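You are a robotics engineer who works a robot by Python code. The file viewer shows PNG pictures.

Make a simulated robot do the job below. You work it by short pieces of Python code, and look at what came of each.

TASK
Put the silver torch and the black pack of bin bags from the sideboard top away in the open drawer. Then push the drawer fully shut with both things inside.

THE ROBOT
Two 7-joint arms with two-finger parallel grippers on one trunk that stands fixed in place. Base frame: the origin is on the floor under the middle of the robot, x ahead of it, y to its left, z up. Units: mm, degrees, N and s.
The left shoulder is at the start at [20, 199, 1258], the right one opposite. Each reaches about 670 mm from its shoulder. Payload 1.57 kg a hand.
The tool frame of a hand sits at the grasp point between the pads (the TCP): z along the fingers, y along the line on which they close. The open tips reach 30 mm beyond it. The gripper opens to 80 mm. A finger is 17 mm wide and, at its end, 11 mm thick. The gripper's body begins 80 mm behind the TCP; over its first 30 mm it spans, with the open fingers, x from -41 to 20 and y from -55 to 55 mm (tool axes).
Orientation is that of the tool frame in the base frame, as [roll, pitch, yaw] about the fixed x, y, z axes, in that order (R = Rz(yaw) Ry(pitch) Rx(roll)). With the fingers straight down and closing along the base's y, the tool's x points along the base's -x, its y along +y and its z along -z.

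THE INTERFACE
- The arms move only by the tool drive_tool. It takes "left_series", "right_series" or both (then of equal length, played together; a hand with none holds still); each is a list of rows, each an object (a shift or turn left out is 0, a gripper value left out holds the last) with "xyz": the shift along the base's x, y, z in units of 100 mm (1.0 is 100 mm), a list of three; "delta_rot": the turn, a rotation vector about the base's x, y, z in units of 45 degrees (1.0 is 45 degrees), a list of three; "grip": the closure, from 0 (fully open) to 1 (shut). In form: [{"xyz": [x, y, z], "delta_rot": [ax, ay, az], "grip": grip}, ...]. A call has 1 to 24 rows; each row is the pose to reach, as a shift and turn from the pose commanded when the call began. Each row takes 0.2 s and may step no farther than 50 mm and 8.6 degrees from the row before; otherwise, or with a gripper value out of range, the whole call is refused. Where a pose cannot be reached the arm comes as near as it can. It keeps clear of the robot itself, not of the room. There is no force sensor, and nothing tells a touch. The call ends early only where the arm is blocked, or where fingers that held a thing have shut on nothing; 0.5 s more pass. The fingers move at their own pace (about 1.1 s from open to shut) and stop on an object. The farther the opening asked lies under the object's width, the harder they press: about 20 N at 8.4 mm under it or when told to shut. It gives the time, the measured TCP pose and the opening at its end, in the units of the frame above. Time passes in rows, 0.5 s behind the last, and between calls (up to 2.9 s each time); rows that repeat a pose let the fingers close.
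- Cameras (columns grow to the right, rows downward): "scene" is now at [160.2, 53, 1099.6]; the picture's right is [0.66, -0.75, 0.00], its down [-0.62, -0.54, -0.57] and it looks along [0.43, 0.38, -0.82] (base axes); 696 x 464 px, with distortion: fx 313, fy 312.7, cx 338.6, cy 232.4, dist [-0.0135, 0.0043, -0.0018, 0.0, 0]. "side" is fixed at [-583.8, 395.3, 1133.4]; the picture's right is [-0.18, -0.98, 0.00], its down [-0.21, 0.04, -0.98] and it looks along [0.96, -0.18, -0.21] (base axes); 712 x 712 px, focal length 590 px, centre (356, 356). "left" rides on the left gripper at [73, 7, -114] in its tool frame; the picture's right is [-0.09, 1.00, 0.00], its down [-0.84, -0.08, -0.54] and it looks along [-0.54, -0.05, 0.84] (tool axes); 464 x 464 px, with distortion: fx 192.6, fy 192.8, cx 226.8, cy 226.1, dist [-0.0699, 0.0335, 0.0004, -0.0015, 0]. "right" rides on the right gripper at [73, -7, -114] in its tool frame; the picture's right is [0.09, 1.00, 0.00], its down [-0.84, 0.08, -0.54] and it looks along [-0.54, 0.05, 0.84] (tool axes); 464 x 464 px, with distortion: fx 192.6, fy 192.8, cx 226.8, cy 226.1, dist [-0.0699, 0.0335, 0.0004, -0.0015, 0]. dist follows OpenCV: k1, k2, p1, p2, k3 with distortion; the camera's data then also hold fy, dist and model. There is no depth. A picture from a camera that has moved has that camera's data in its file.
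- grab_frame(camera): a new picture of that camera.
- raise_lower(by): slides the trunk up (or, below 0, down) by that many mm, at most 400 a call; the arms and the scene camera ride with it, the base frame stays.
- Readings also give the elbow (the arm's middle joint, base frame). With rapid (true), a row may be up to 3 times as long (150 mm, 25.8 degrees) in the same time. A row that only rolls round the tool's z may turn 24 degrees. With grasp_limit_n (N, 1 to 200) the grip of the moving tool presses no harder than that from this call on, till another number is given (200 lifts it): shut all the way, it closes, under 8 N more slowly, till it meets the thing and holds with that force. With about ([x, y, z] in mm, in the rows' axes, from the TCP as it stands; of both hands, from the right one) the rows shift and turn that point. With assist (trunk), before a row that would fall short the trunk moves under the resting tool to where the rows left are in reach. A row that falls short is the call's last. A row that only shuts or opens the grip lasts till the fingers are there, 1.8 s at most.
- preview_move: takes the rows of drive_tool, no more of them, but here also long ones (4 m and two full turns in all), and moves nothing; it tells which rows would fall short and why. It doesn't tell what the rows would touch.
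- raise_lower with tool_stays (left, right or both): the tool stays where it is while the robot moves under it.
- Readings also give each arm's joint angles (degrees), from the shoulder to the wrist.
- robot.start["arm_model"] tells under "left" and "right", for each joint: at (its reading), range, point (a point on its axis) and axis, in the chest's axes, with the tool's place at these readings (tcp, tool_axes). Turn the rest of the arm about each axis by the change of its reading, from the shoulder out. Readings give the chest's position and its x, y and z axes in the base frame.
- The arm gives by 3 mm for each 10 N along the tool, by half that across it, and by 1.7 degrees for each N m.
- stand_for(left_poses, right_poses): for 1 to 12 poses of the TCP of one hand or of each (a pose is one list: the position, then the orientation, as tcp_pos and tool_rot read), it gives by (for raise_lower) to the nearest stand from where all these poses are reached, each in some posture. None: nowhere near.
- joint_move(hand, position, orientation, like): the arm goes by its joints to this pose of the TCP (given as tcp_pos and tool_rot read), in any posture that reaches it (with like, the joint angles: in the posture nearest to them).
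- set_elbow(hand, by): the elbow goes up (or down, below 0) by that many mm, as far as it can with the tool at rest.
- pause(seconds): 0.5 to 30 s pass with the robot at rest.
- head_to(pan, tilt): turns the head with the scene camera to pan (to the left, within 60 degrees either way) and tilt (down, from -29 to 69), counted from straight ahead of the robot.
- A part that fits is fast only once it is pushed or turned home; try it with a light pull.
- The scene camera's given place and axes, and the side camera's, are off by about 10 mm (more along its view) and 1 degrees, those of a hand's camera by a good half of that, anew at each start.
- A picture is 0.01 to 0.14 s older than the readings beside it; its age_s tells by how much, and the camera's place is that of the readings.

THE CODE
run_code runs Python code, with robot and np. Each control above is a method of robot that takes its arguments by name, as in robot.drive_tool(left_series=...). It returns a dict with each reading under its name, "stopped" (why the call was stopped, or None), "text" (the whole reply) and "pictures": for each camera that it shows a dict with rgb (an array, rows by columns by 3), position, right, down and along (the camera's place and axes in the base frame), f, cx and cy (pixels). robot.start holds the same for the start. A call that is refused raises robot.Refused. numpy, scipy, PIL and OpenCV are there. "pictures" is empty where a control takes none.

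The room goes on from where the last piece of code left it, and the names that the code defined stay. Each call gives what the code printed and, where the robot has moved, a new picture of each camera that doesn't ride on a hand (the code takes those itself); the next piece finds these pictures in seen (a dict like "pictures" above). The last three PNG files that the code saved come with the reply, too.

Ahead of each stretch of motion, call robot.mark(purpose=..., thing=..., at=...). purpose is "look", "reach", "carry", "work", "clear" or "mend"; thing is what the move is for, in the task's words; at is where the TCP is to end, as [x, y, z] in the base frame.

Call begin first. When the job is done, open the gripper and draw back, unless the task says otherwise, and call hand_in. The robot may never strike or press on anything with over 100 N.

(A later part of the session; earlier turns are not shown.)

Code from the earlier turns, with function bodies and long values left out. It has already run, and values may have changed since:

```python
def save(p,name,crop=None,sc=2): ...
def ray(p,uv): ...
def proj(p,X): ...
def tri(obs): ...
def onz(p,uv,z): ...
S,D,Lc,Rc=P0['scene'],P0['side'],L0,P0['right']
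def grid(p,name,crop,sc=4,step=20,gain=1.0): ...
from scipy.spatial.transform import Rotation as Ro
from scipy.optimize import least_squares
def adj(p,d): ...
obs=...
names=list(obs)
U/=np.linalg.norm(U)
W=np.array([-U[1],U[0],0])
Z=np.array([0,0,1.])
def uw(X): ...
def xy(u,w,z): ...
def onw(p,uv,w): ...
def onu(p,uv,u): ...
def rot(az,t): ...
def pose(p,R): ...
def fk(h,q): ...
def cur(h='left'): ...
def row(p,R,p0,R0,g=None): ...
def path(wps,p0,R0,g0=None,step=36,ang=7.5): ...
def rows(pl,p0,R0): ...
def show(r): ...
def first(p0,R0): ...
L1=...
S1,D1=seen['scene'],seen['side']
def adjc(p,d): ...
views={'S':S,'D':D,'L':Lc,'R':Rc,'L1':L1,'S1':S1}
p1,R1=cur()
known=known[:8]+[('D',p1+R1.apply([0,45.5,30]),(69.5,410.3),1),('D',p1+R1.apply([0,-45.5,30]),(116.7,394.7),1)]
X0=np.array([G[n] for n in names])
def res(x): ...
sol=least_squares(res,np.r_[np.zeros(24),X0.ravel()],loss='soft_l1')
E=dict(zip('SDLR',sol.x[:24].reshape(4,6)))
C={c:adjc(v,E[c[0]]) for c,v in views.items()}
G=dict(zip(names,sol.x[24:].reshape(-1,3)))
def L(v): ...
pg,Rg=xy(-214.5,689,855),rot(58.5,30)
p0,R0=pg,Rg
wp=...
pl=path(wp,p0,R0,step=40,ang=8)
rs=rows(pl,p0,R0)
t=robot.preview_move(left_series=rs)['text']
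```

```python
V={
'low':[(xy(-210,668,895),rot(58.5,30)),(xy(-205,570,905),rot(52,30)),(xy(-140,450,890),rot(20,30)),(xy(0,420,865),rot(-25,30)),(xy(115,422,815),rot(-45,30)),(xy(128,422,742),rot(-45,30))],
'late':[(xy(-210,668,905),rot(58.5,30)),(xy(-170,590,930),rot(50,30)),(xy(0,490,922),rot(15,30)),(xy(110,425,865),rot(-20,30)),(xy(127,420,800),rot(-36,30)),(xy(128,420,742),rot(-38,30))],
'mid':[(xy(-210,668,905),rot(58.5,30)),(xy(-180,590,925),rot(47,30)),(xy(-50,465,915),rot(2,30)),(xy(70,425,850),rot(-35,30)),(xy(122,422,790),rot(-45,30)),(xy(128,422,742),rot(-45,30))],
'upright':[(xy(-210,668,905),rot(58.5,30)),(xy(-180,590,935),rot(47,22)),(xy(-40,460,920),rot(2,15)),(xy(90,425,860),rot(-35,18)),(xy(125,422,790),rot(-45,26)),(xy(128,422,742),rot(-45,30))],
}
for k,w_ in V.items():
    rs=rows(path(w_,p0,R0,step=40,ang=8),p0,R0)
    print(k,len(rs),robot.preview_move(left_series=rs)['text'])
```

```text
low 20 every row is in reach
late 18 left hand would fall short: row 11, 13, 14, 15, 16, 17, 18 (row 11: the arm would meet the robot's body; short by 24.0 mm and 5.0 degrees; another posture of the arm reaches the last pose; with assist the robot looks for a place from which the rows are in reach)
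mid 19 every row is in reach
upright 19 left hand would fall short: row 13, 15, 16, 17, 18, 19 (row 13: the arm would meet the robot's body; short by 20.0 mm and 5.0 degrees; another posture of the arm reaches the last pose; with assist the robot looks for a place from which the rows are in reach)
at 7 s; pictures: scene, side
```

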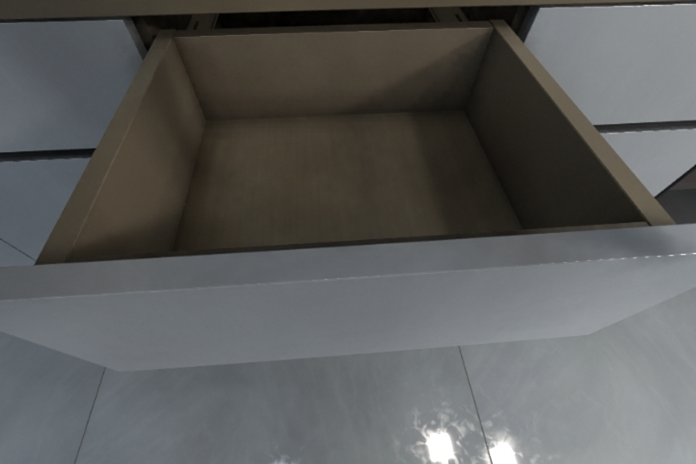

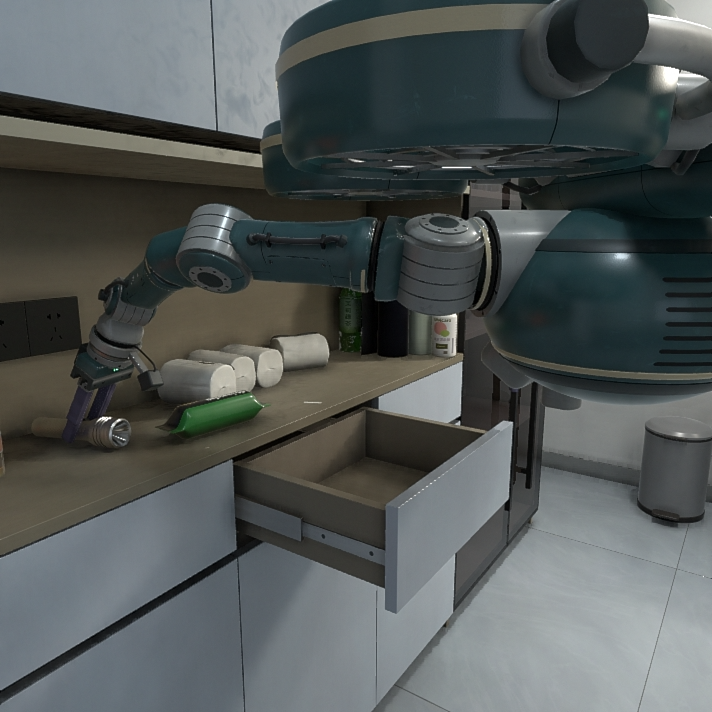

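```python
def boxd(P,lo,hi):return np.linalg.norm(np.maximum(0,np.maximum(np.array(lo)-P,P-np.array(hi))),axis=-1)
BX={'pack':((-140,535,820),(15,608,873)),'fin':((-160,555,820),(-130,610,850)),'top':((-900,494,800),(720,800,821)),'left':((-84,228,670),(-66,520,780)),'right':((268,228,670),(286,520,780)),'front':((-101,211,652),(302,245,800)),'rolls':((-15,648,820),(230,800,902))}
Bm=np.stack([U,W,Z])
def clear(pl,sph,p0,R0,skip=()):
    out={};prev=(p0,R0)
    for p,R,_ in pl:
        for a in np.linspace(.2,1,5):
            pp=prev[0]+(p-prev[0])*a;RR=Ro.from_rotvec((R*prev[1].inv()).as_rotvec()*a)*prev[1]
            P=(RR.apply(sph[:,:3])+pp)@Bm.T
            for k,(lo,hi) in BX.items():
                if k not in skip: out[k]=min(out.get(k,1e9),round(float((boxd(P,lo,hi)-sph[:,3]).min())))
        prev=(p,R)
    return out
pm,Rm=cur()
tor=[np.r_[Rm.inv().apply(xy(-200-37*a,623+160*a,844-9*a)-pm),23 if a<.35 else 16] for a in np.linspace(.05,.97,12)]
hand=[[80,7,-125,26]]+[[x,y,z,5] for x in(-38,20) for y in(-55,0,55) for z in(-82,-110)]+[[0,0,z,45] for z in(-140,-170,-210)]
wp=[(xy(-210,668,900),rot(58.5,30)),(xy(-197,570,920),rot(50,30)),(xy(-125,452,905),rot(17,30)),(xy(5,420,868),rot(-25,30)),(xy(117,422,812),rot(-45,30)),(xy(130,422,742),rot(-45,30))]
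pl=path(wp,p0,R0,step=40,ang=8)
cl=clear(pl[2:],np.array(tor+hand),*pl[1][:2]);print(cl)
rs=rows(pl,p0,R0)
t=robot.preview_move(left_series=rs)['text'];print(t)
if t.startswith('every') and min(cl.values())>=9:
    robot.mark(purpose='carry',thing='silver torch',at=L(xy(130,422,718)))
    st=robot.drive_tool(left_series=rs);show(st);pc,Rc_=wp[-1]
    L3=robot.grab_frame(camera='left')['pictures']['left'];st3=st
    grid(L3,'a.png',(0,0,464,464),2.5,gain=1.4)
    S3=robot.grab_frame(camera='scene')['pictures']['scene']
    grid(S3,'b.png',(160,0,520,260),3.5,gain=1.5)
```

```text
{'pack': -6, 'fin': 24, 'top': 12, 'left': 45, 'right': 29, 'front': 117, 'rolls': 114}
every row is in reach
at 7 s; pictures: scene, side
```

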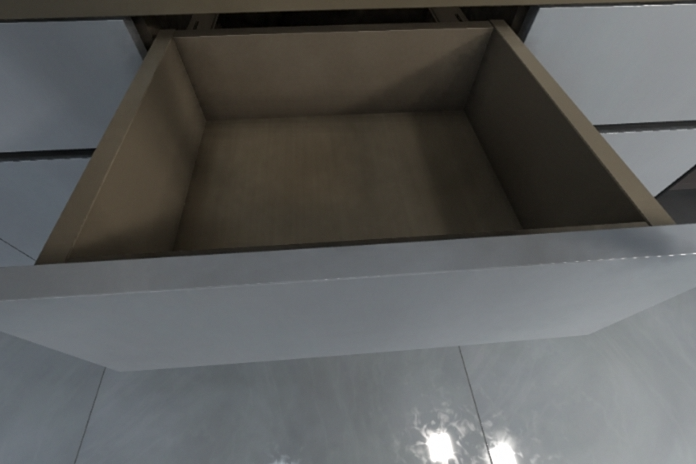

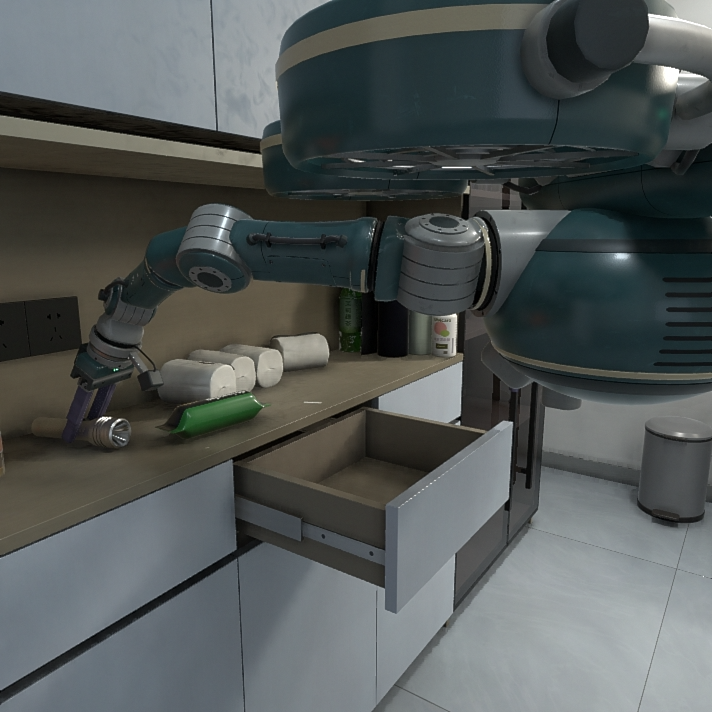

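```python
wp=[(xy(-210,668,902),rot(58.5,30)),(xy(-197,570,930),rot(50,30)),(xy(-125,442,920),rot(15,30)),(xy(5,414,872),rot(-25,30)),(xy(117,418,812),rot(-45,30)),(xy(128,420,742),rot(-45,30))]
pl=path(wp,p0,R0,step=40,ang=8)
cl=clear(pl[2:],np.array(tor+hand),*pl[1][:2]);print(cl)
rs=rows(pl,p0,R0)
t=robot.preview_move(left_series=rs)['text'];print(t)
if t.startswith('every') and min(cl.values())>=9:
    robot.mark(purpose='carry',thing='silver torch',at=L(xy(128,420,718)))
    st=robot.drive_tool(left_series=rs);show(st);pc,Rc_=wp[-1]
    L3=robot.grab_frame(camera='left')['pictures']['left'];st3=st
    grid(L3,'a.png',(0,0,464,464),2.5,gain=1.4)
    S3=robot.grab_frame(camera='scene')['pictures']['scene']
    grid(S3,'b.png',(160,0,520,260),3.5,gain=1.5)
```

```text
{'pack': 10, 'fin': 37, 'top': 14, 'left': 43, 'right': 31, 'front': 115, 'rolls': 120}
every row is in reach
stopped None t 12.0
left [384.4, 208.5, 742.1] [125.7 418.8 742.1] [-179.7, 30.5, 135.2] open 29.3 elbow [-182.   323.2  935.4] [18.9, 44.1, -28.3, 95.0, 59.3, -63.8, -23.9]
right [350.7, -102.1, 888.7] [320.7 174.8 888.7] [-179.9, 0.0, -180.0] open 79.9 elbow [ 374.2  -38.4 1073.9] [81.7, 28.9, -78.4, 96.6, -96.4, 98.3, -113.5]
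[0.6, -0.3, 1098.5]
at 12 s; pictures: scene, side, a.png, b.png
```

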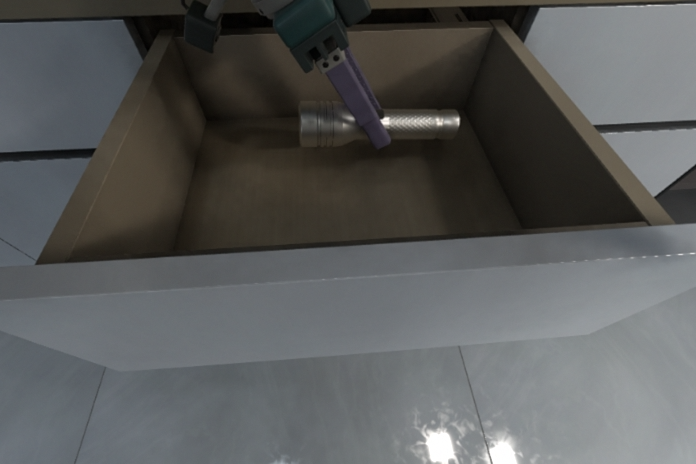

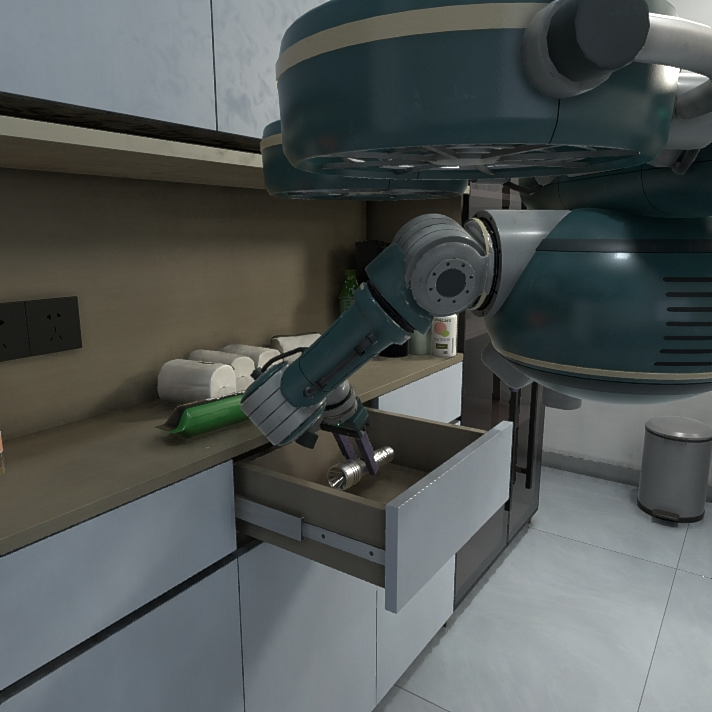

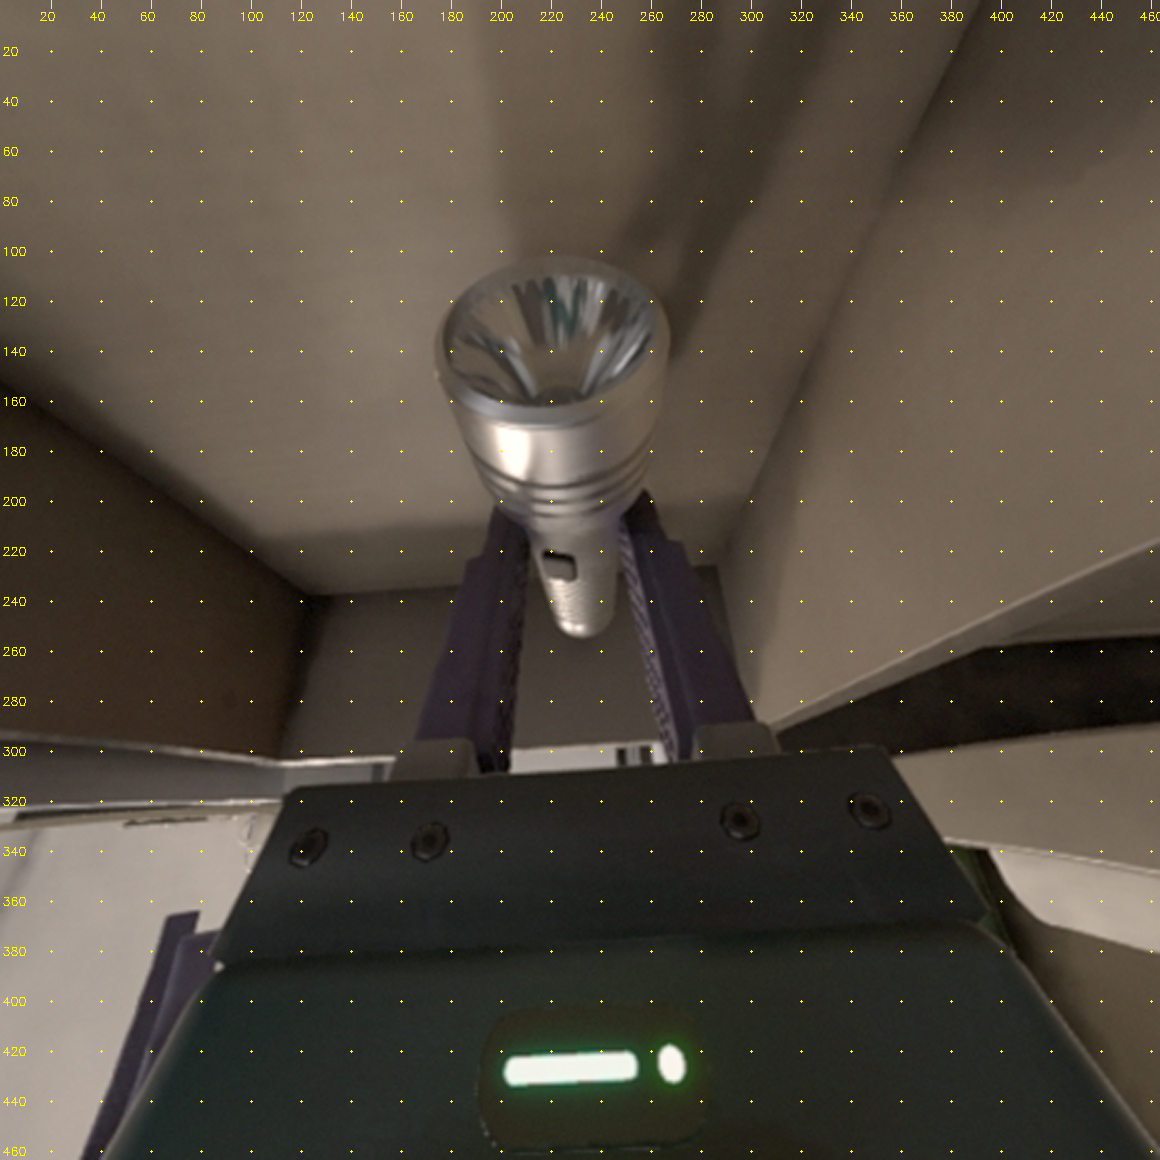

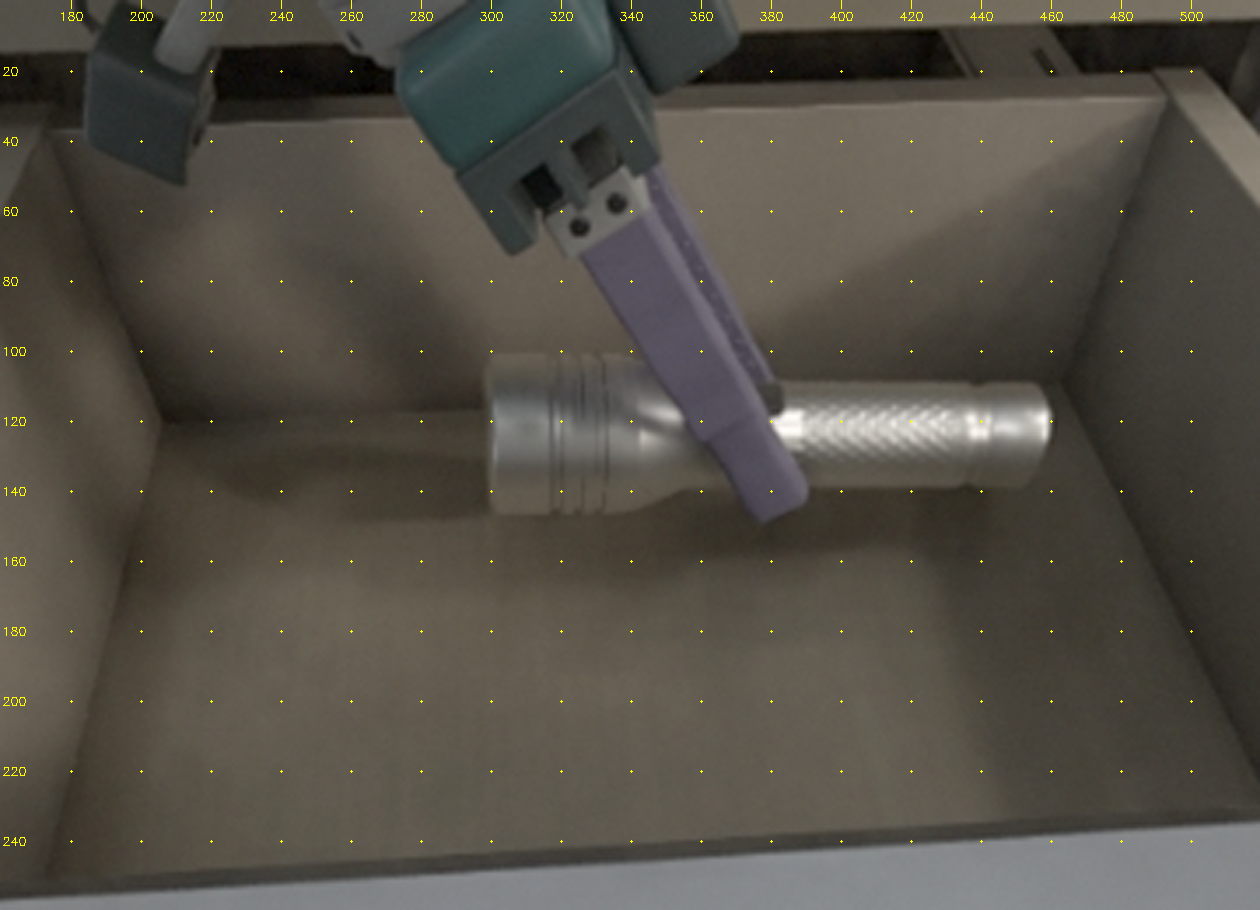

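```python
c3=adjc(L3,E['L'])
print(uw(onu(c3,(287,226),268)),uw(onu(c3,(124,238),268)),uw(onw(c3,(330,120),503)),uw(onw(c3,(391,0),503)),uw(onw(c3,(0,151),245)))
print(uw(onw(c3,(463,216),503)),uw(onw(c3,(463,347.5),494.5)))
print(uw(onw(C['S1'],(205,120.5),503)),uw(onw(C['S1'],(464,109),503)),uw(onw(C['D'],(365.7,456),503)))
```

```text
[268.  503.8 681.3] [268.  244.5 680.6] [ 95.4 503.  677.2] [ 36.8 503.  682.4] [ 91.8 245.  680.6]
[ 60.7 503.  780.9] [ 76.1 494.5 819.7]
[-67.3 503.  680. ] [270.8 503.  680.2] [271.4 503.  679.9]
at 12 s; pictures: none, as the robot has not moved
```

```python
pd,Rd=xy(128,421,717),rot(-45,30)
pl=path([(pd,Rd,1.0)],pc,Rc_,1.0,step=18)+[(pd,Rd,0.3)]
rs=rows(pl,pc,Rc_)
t=robot.preview_move(left_series=rs)['text'];print(t)
assert t.startswith('every')
st=robot.drive_tool(left_series=rs);show(st)
grid(robot.grab_frame(camera='scene')['pictures']['scene'],'b.png',(160,0,520,260),3,gain=1.5)
p0,R0=pd,Rd
wp=[(xy(112,421,785),rot(-45,28),0.25),(xy(50,428,865),rot(-47,18),0.1),(xy(-15,485,913),rot(-49,8),0),(xy(-61,573,915),rot(-51.3,0),0)]
pl=path(wp,p0,R0,0.3,step=40,ang=8)
fing=[[x,y,z,6] for x in(-4,4) for y in(-45,45) for z in(25,0,-30,-60)]
cl=clear(pl,np.array(fing+hand),p0,R0);print(cl)
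rs=rows(pl,p0,R0)
t=robot.preview_move(left_series=rs)['text'];print(t)
if not st['stopped'] and t.startswith('every') and min(cl.values())>=9:
    robot.mark(purpose='reach',thing='black pack of bin bags',at=L(xy(-61,573,857)))
    st=robot.drive_tool(left_series=rs);show(st);pc,Rc_=wp[-1][:2]
    L4=robot.grab_frame(camera='left')['pictures']['left'];st4=st
    grid(L4,'a.png',(0,0,464,464),2.5,gain=1.4)
```

```text
every row is in reach
stopped None t 13.4
left [386.0, 209.2, 718.6] [126.4 420.5 718.6] [-179.6, 30.5, 135.3] open 56.4 elbow [-175.5  315.2  927.8] [18.2, 41.8, -29.5, 89.8, 58.8, -60.2, -27.4]
right [350.9, -102.1, 888.6] [320.9 174.9 888.6] [-179.9, 0.0, -180.0] open 79.9 elbow [ 374.2  -38.4 1073.9] [81.7, 29.0, -78.4, 96.6, -96.4, 98.2, -113.5]
[0.7, -0.3, 1098.5]
{'pack': 8, 'fin': 71, 'top': 13, 'left': 36, 'right': 118, 'front': 116, 'rolls': 42}
every row is in reach
at 13 s; pictures: scene, side, b.png
```

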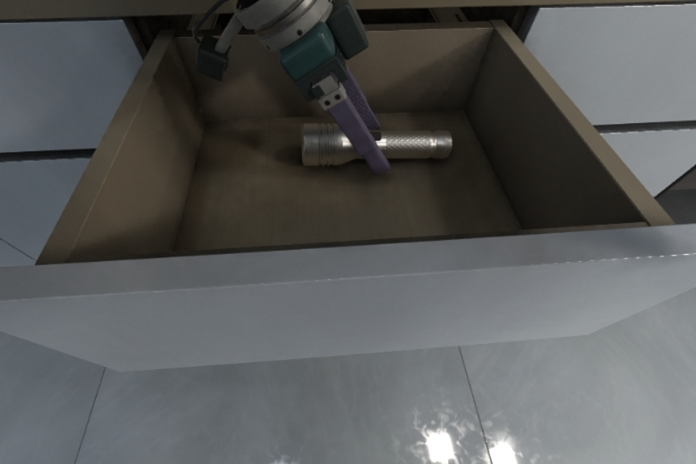

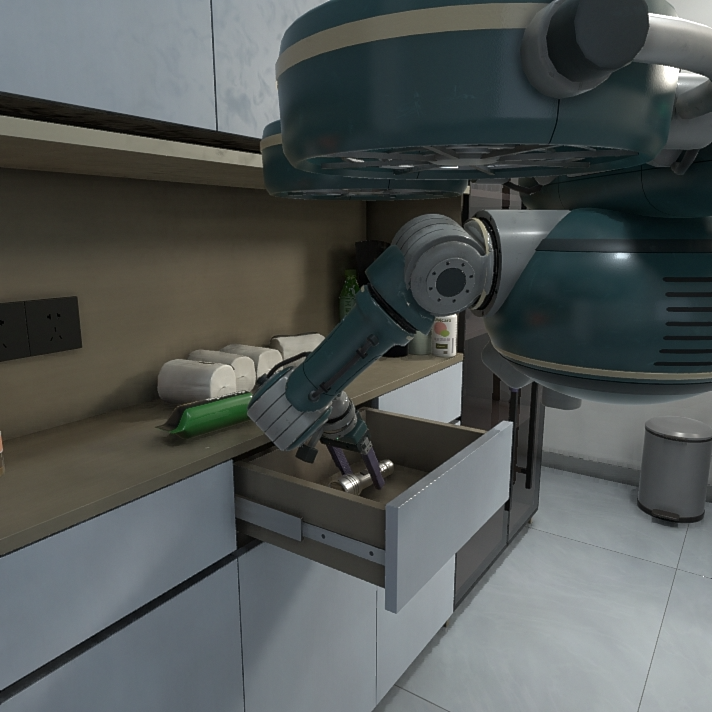

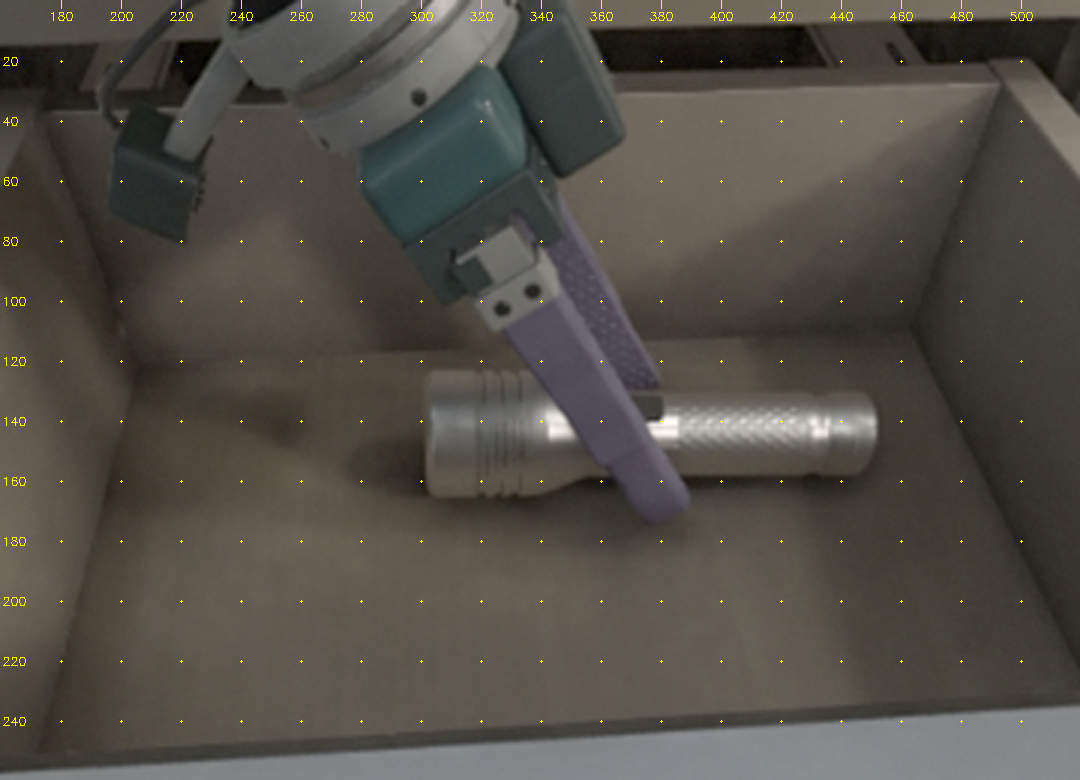

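```python
wp=[(xy(112,420,785),rot(-45,28),0.25),(xy(50,426,868),rot(-47,18),0.1),(xy(-15,480,919),rot(-49,8),0),(xy(-61,573,917),rot(-51.3,0),0)]
pl=path(wp,p0,R0,0.3,step=40,ang=8)
cl=clear(pl,np.array(fing+hand),p0,R0);print(cl)
rs=rows(pl,p0,R0)
t=robot.preview_move(left_series=rs)['text'];print(t)
if t.startswith('every') and min(cl.values())>=9:
    robot.mark(purpose='reach',thing='black pack of bin bags',at=L(xy(-61,573,857)))
    st=robot.drive_tool(left_series=rs);show(st);pc,Rc_=wp[-1][:2]
    L4=robot.grab_frame(camera='left')['pictures']['left'];st4=st
    grid(L4,'a.png',(0,0,464,464),2.5,gain=1.4)
```

```text
{'pack': 13, 'fin': 72, 'top': 13, 'left': 36, 'right': 118, 'front': 116, 'rolls': 42}
every row is in reach
stopped None t 16.1
left [359.6, 448.2, 919.5] [-60.8 571.4 919.5] [-179.4, 0.5, 129.0] open 79.3 elbow [-170.1  386.8 1068.6] [68.8, 59.3, -41.2, 59.4, 64.9, -109.7, -59.8]
right [350.8, -102.1, 888.7] [320.8 174.8 888.7] [-179.9, 0.0, -180.0] open 79.9 elbow [ 374.2  -38.4 1073.9] [81.8, 29.0, -78.4, 96.6, -96.4, 98.3, -113.5]
[0.6, -0.3, 1097.9]
at 16 s; pictures: scene, side, a.png
```

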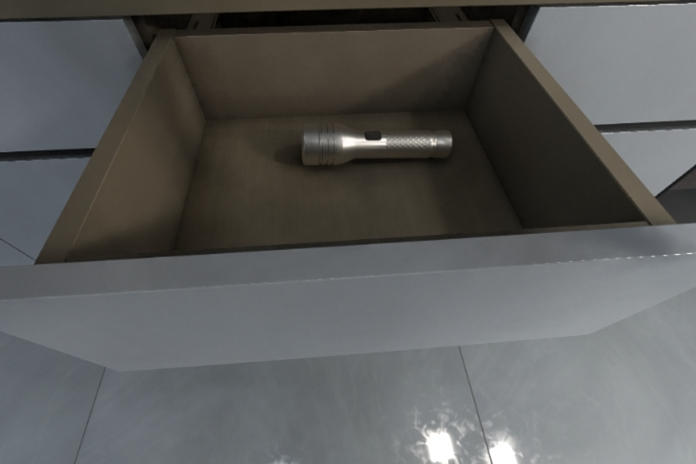

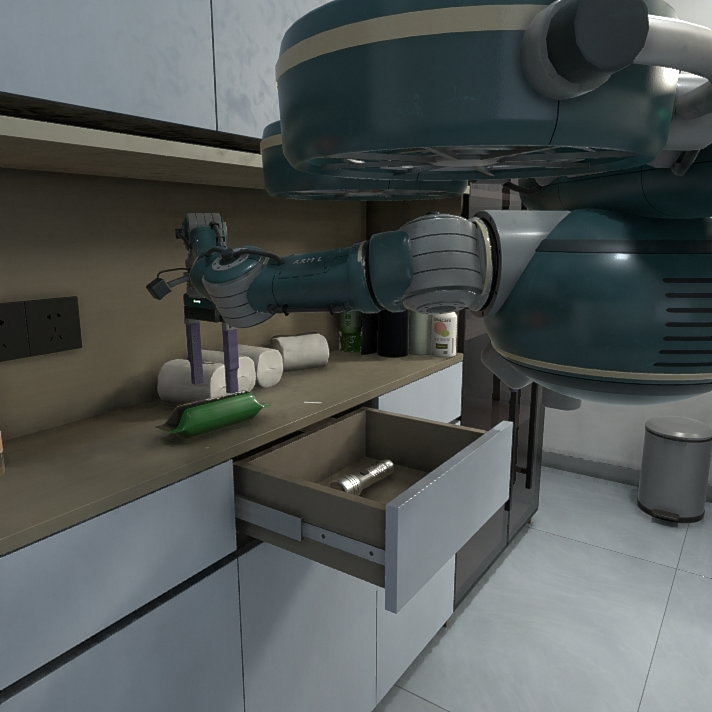

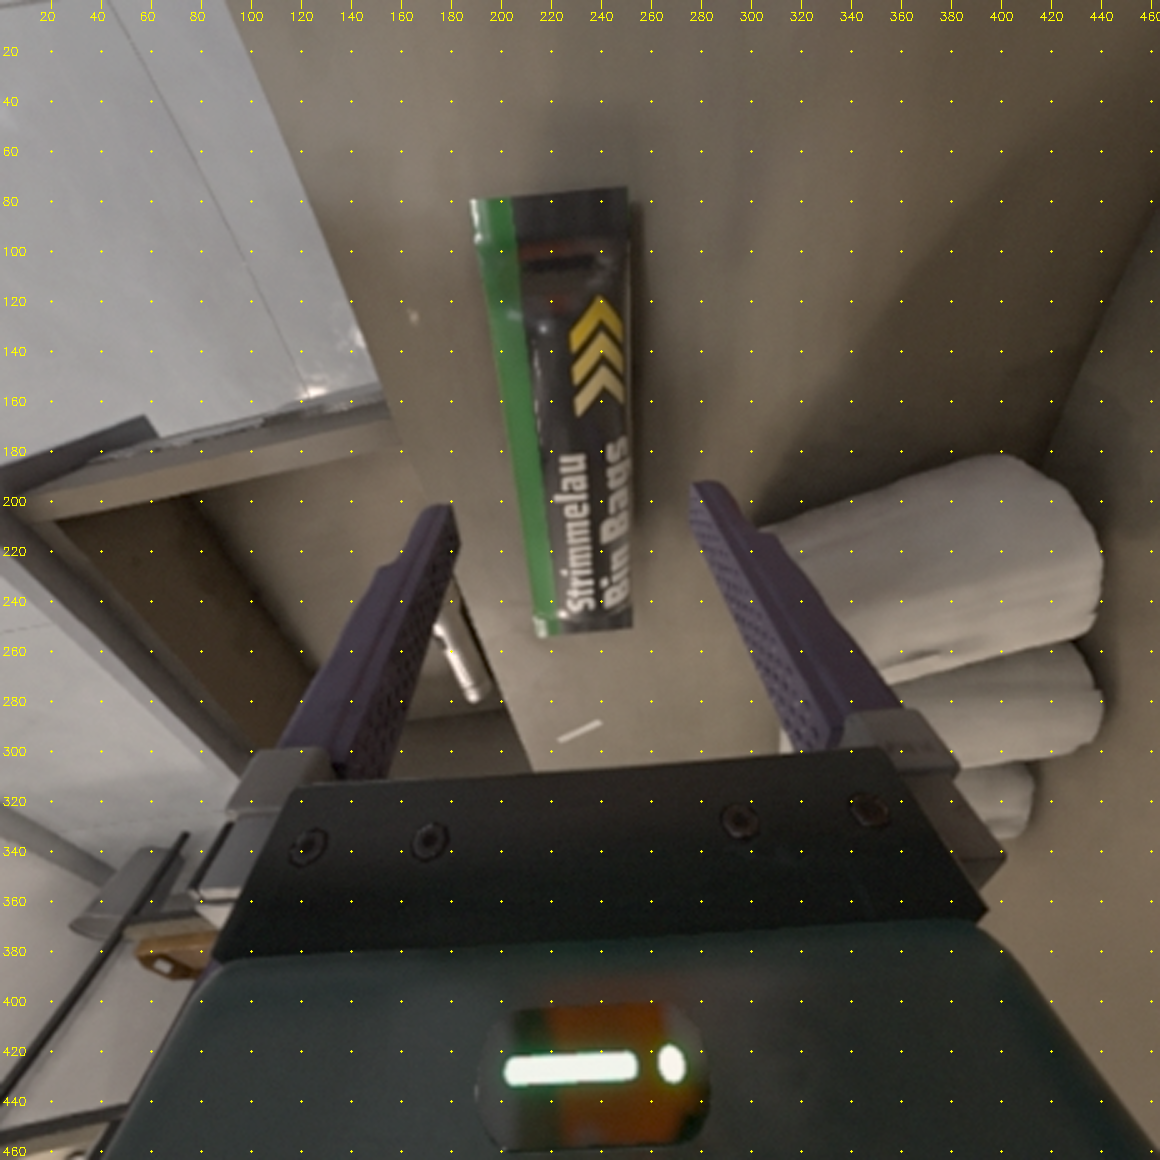

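```python
c4=adjc(L4,E['L'])
Q=np.array([onz(c4,uv,843) for uv in[(187.5,79),(250.5,73.5),(214,254),(252.5,250.5)]]);print([uw(q) for q in Q],uw(Q.mean(0)))
d=Q[2:].mean(0)-Q[:2].mean(0);az=np.degrees(np.arctan2(d[1],d[0]));print(az)
pg2=Q.mean(0);pg2[2]=855;Rg2=rot(az,0)
assert np.linalg.norm(pg2-xy(-61,573,855))<6 and abs(az+51.3)<3
pl=path([(pg2,Rg2,0.05)],pc,Rc_,0.0,step=24)+[(pg2,Rg2,1.0)]
rs=rows(pl,pc,Rc_)
t=robot.preview_move(left_series=rs)['text'];print(t)
assert t.startswith('every')
robot.mark(purpose='reach',thing='black pack of bin bags',at=L(pg2))
st=robot.drive_tool(left_series=rs);show(st)
L5=robot.grab_frame(camera='left')['pictures']['left'];st5=st
grid(L5,'a.png',(0,0,464,464),2,gain=1.4)
grid(robot.grab_frame(camera='side')['pictures']['side'],'b.png',(120,310,320,480),5,gain=1.5)
```

```text
[array([-158.6,  559. ,  843. ]), array([-152. ,  610.8,  843. ]), array([ 32.3, 536.3, 843. ]), array([ 36.3, 588.3, 843. ])] [-60.5 573.6 843. ]
-51.614376989937035
every row is in reach
stopped None t 19.3
left [359.6, 449.5, 856.4] [-61.7 572.3 856.4] [-179.5, 0.3, 128.5] open 12.0 elbow [-173.6  382.2 1041. ] [57.7, 59.4, -40.7, 60.0, 66.3, -99.4, -59.8]
right [350.9, -102.1, 888.7] [320.9 174.9 888.7] [-179.9, 0.0, -180.0] open 79.9 elbow [ 374.2  -38.4 1073.9] [81.8, 29.0, -78.4, 96.6, -96.3, 98.3, -113.5]
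[0.7, -0.3, 1097.9]
at 20 s; pictures: scene, side, a.png, b.png
```

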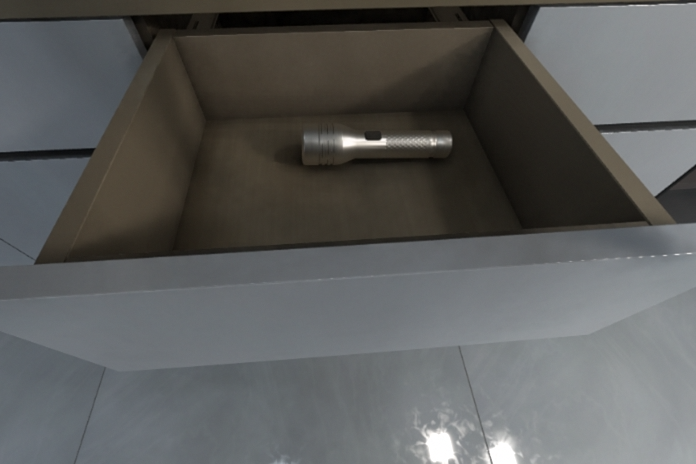

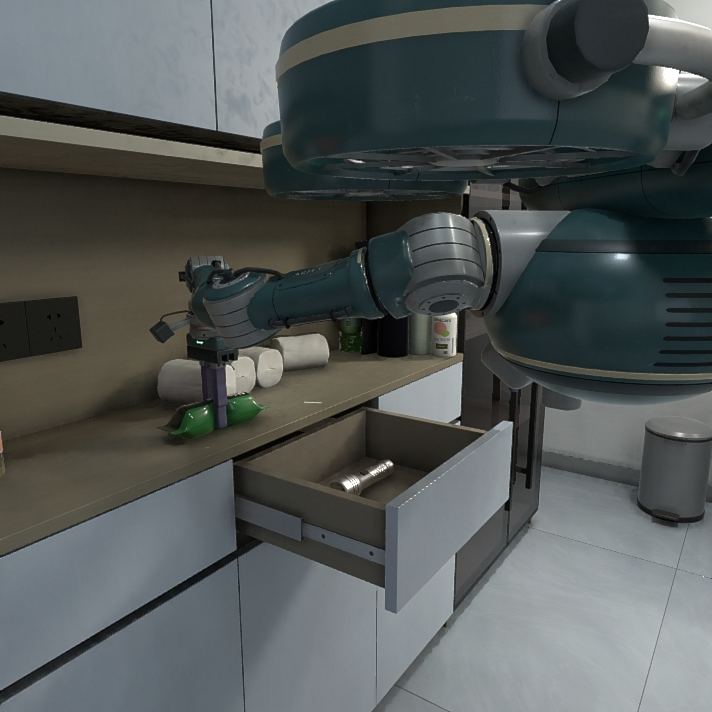

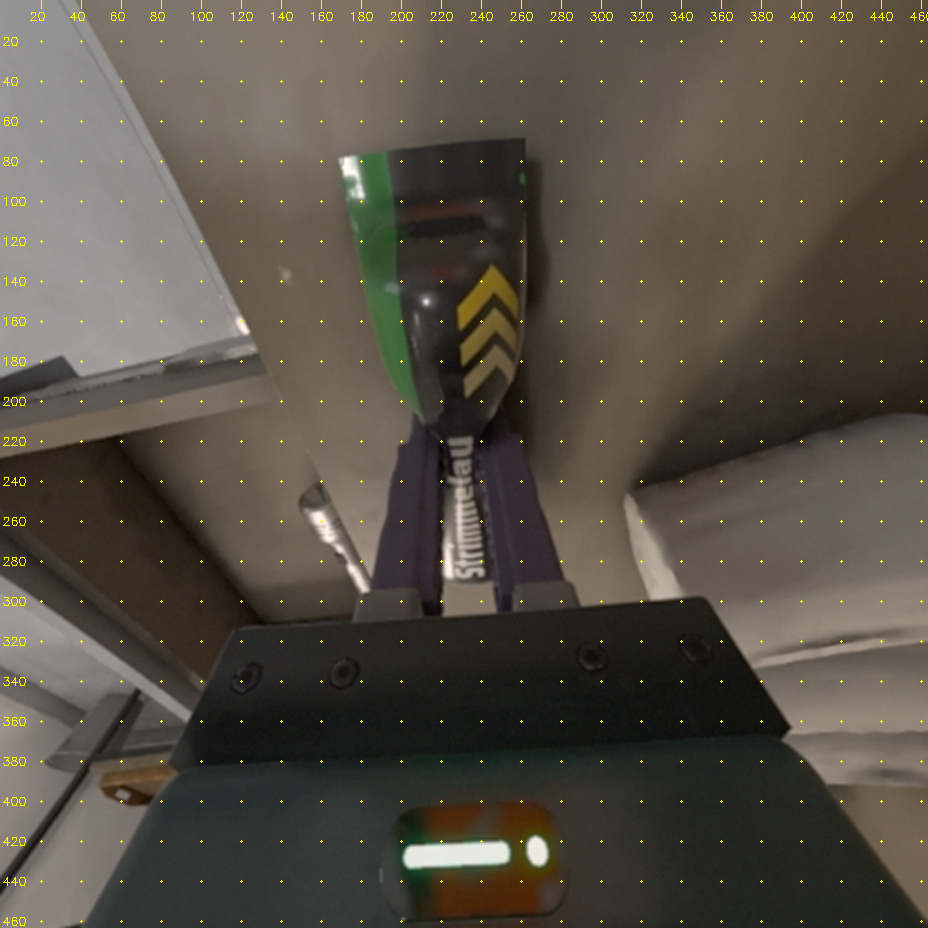

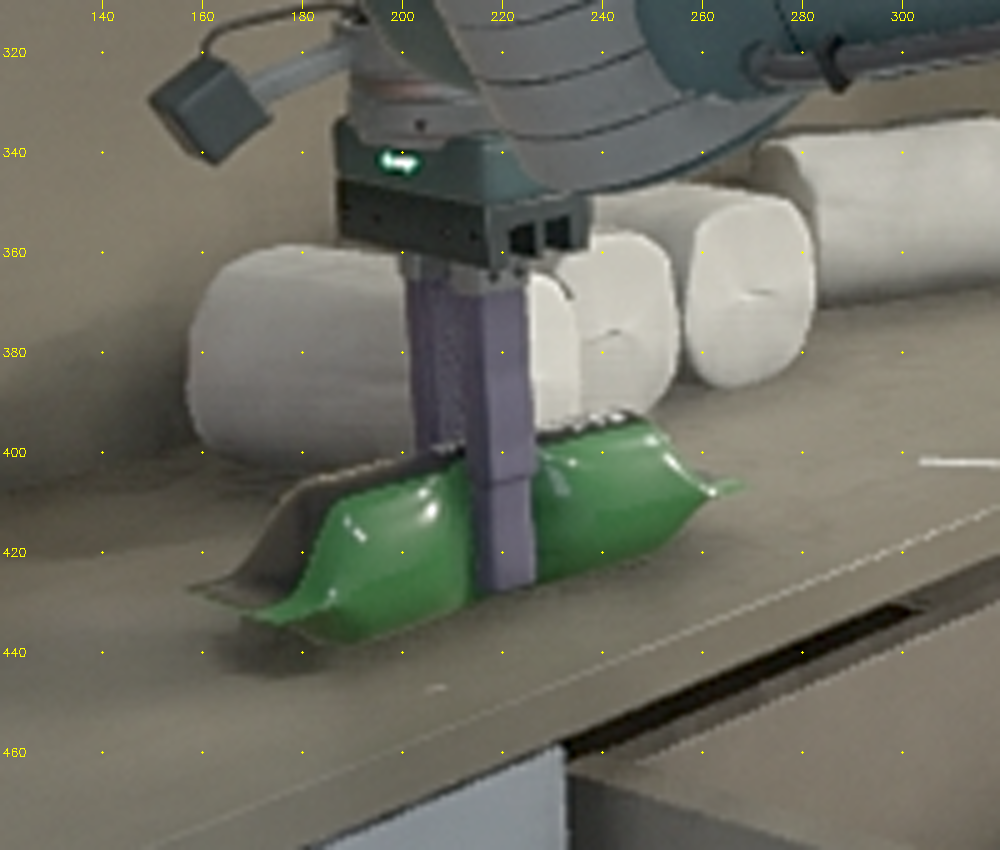

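```python
p0,R0=pg2,Rg2
wp=[(xy(-58,562,884),rot(az,0)),(xy(-20,480,892),rot(-50,0)),(xy(52,365,858),rot(-47,0)),(xy(72,328,790),rot(-45,0)),(xy(73,324,718),rot(-45,0))]
pl=path(wp,p0,R0,step=34,ang=8)
pk=[[x,0,11,26] for x in np.linspace(-75,75,9)]
cl=clear(pl[2:],np.array(pk+hand),*pl[1][:2],skip=('pack','fin'));print(cl)
rs=rows(pl,p0,R0)
t=robot.preview_move(left_series=rs)['text'];print(t)
if t.startswith('every') and min(cl.values())>=9:
    robot.mark(purpose='carry',thing='black pack of bin bags',at=L(wp[-1][0]))
    st=robot.drive_tool(left_series=rs);show(st);pc,Rc_=wp[-1][:2]
    L6=robot.grab_frame(camera='left')['pictures']['left']
    grid(L6,'a.png',(0,0,464,464),2,gain=1.4)
```

```text
{'top': 30, 'left': 36, 'right': 94, 'front': 19, 'rolls': 85}
every row is in reach
stopped None t 26.1
left [279.4, 177.7, 718.9] [ 72.9 323.  718.9] [-179.4, 0.3, 134.9] open 11.2 elbow [-149.7  354.2  962.3] [39.6, 45.9, -67.7, 109.0, 53.8, -85.1, 12.6]
right [350.7, -102.2, 888.7] [320.8 174.7 888.7] [-179.9, 0.0, -180.0] open 79.9 elbow [ 374.2  -38.4 1073.9] [81.7, 28.9, -78.4, 96.6, -96.4, 98.3, -113.5]
[0.6, -0.4, 1098.3]
at 26 s; pictures: scene, side, a.png
```

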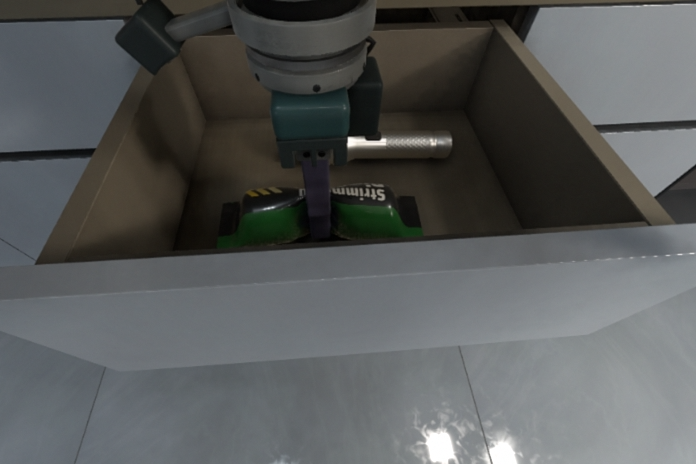

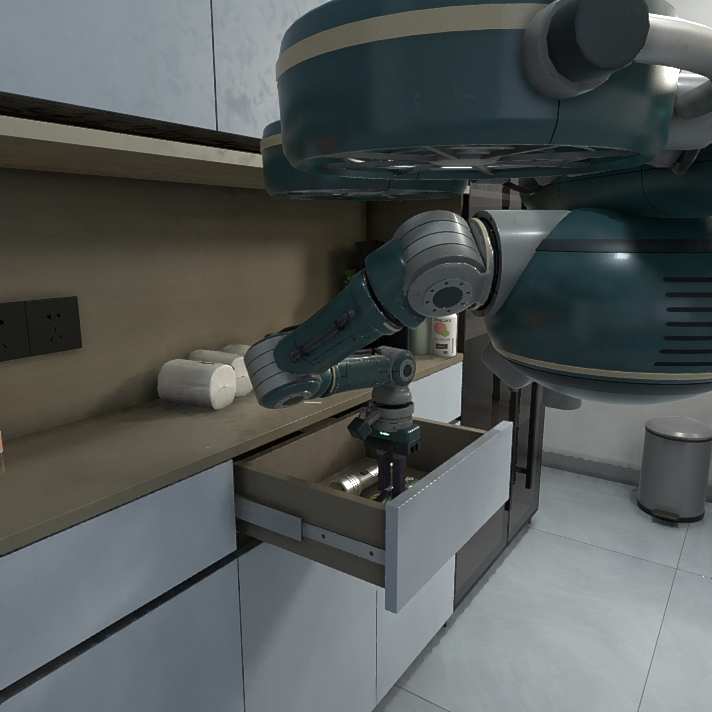

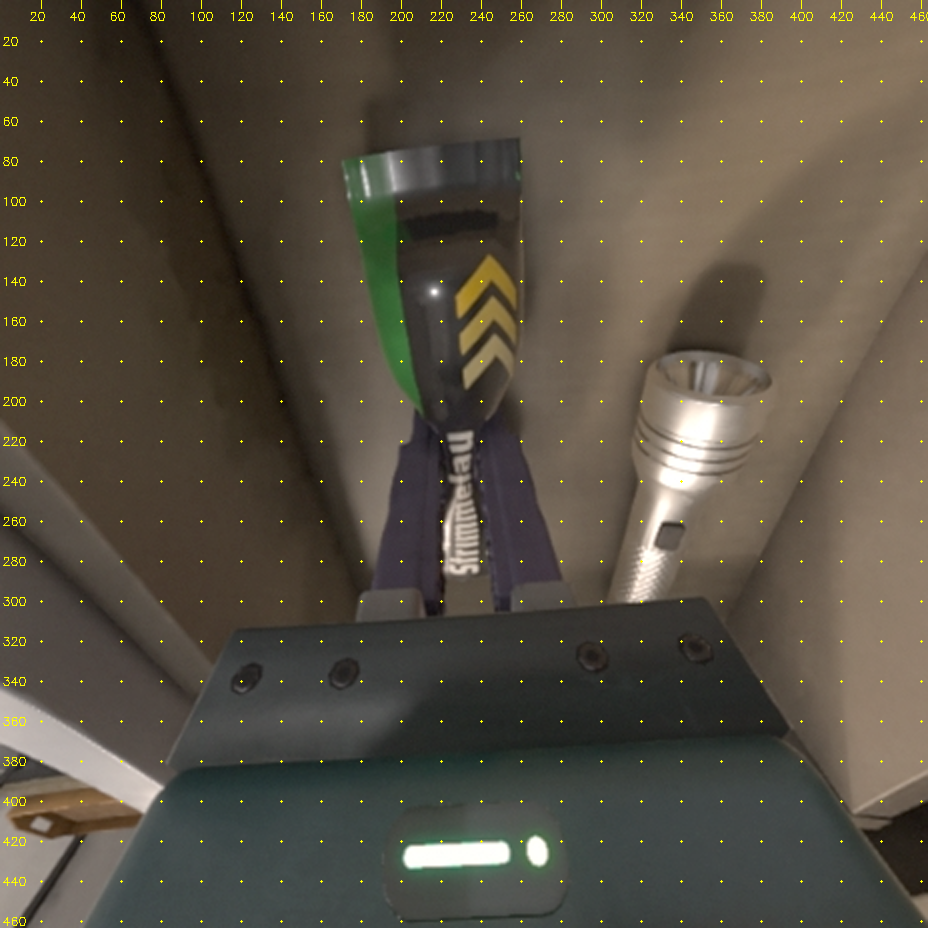

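```python
robot.mark(purpose='clear',thing='black pack of bin bags',at=L(pc+140*Z))
st=robot.drive_tool(left_series=[{'grip':0.05}]);show(st)
grid(robot.grab_frame(camera='left')['pictures']['left'],'a.png',(0,0,464,464),2,gain=1.4)
def rp(t):return Ro.from_rotvec(U*np.radians(t))*rot(-45,0)
print(uw(rp(30).apply([0,0,100.])))
for dz in(120,140,160):
  for t_ in(30,38):
    for u_ in(60,95):
        q0=pc+dz*Z
        seq=[(xy(u_-10,235,860),rp(15)),(xy(u_,172,845),rp(t_-3)),(xy(u_,162,780),rp(t_)),(xy(u_,300,775),rp(t_)),(xy(u_,478,775),rp(t_))]
        print(dz,t_,u_,robot.preview_move(left_series=[row(p,R,q0,Rc_) for p,R in seq])['text'])
```

```text
stopped None t 27.6
left [279.3, 177.9, 718.7] [ 72.7 323.1 718.7] [-179.5, 0.3, 134.9] open 75.6 elbow [-149.7  354.2  962.3] [39.6, 45.9, -67.7, 109.1, 53.7, -85.1, 12.6]
right [350.9, -102.1, 888.6] [320.9 174.9 888.6] [-179.9, 0.0, -180.0] open 79.9 elbow [ 374.2  -38.4 1073.9] [81.7, 29.0, -78.4, 96.6, -96.4, 98.3, -113.5]
[0.7, -0.3, 1098.3]
[ -0.   50.  -86.6]
120 30 60 left hand would fall short: row 1, 2, 3 (row 1: the arm would meet the robot's body; short by 3.0 mm and 0.0 degrees; another posture of the arm reaches the last pose; with assist the robot looks for a place from which the rows are in reach)
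120 30 95 left hand would fall short: row 2, 3 (row 2: the arm would meet the robot's body; short by 66.0 mm and 12.0 degrees; another posture of the arm reaches the last pose; with assist the robot looks for a place from which the rows are in reach)
120 38 60 left hand would fall short: row 1, 2, 3 (row 1: the arm would meet the robot's body; short by 3.0 mm and 0.0 degrees; another posture of the arm reaches the last pose; with assist the robot looks for a place from which the rows are in reach)
120 38 95 left hand would fall short: row 2, 3 (row 2: the arm would meet the robot's body; short by 66.0 mm and 20.0 degrees; another posture of the arm reaches the last pose; with assist the robot looks for a place from which the rows are in reach)
140 30 60 left hand would fall short: row 2, 3 (row 2: the arm would meet the robot's body; short by 41.0 mm and 7.0 degrees; another posture of the arm reaches the last pose; with assist the robot looks for a place from which the rows are in reach)
140 30 95 left hand would fall short: row 2, 3 (row 2: the arm would meet the robot's body; short by 39.0 mm and 7.0 degrees; another posture of the arm reaches the last pose; with assist the robot looks for a place from which the rows are in reach)
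140 38 60 left hand would fall short: row 2, 3, 4 (row 2: the arm would meet the robot's body; short by 45.0 mm and 14.0 degrees; another posture of the arm reaches the last pose; with assist the robot looks for a place from which the rows are in reach)
140 38 95 left hand would fall short: row 2, 3, 4 (row 2: the arm would meet the robot's body; short by 44.0 mm and 14.0 degrees; another posture of the arm reaches the last pose; with assist the robot looks for a place from which the rows are in reach)
160 30 60 left hand would fall short: row 2 (row 2: the arm would meet the robot's body; short by 28.0 mm and 5.0 degrees; another posture of the arm reaches the last pose; with assist the robot looks for a place from which the rows are in reach)
160 30 95 left hand would fall short: row 2 (row 2: the arm would meet the robot's body; short by 28.0 mm and 5.0 degrees; another posture of the arm reaches the last pose; with assist the robot looks for a place from which the rows are in reach)
160 38 60 left hand would fall short: row 2 (row 2: the arm would meet the robot's body; short by 34.0 mm and 11.0 degrees; another posture of the arm reaches the last pose; with assist the robot looks for a place from which the rows are in reach)
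160 38 95 left hand would fall short: row 2 (row 2: the arm would meet the robot's body; short by 34.0 mm and 11.0 degrees; another posture of the arm reaches the last pose; with assist the robot looks for a place from which the rows are in reach)
at 28 s; pictures: scene, side, a.png
```

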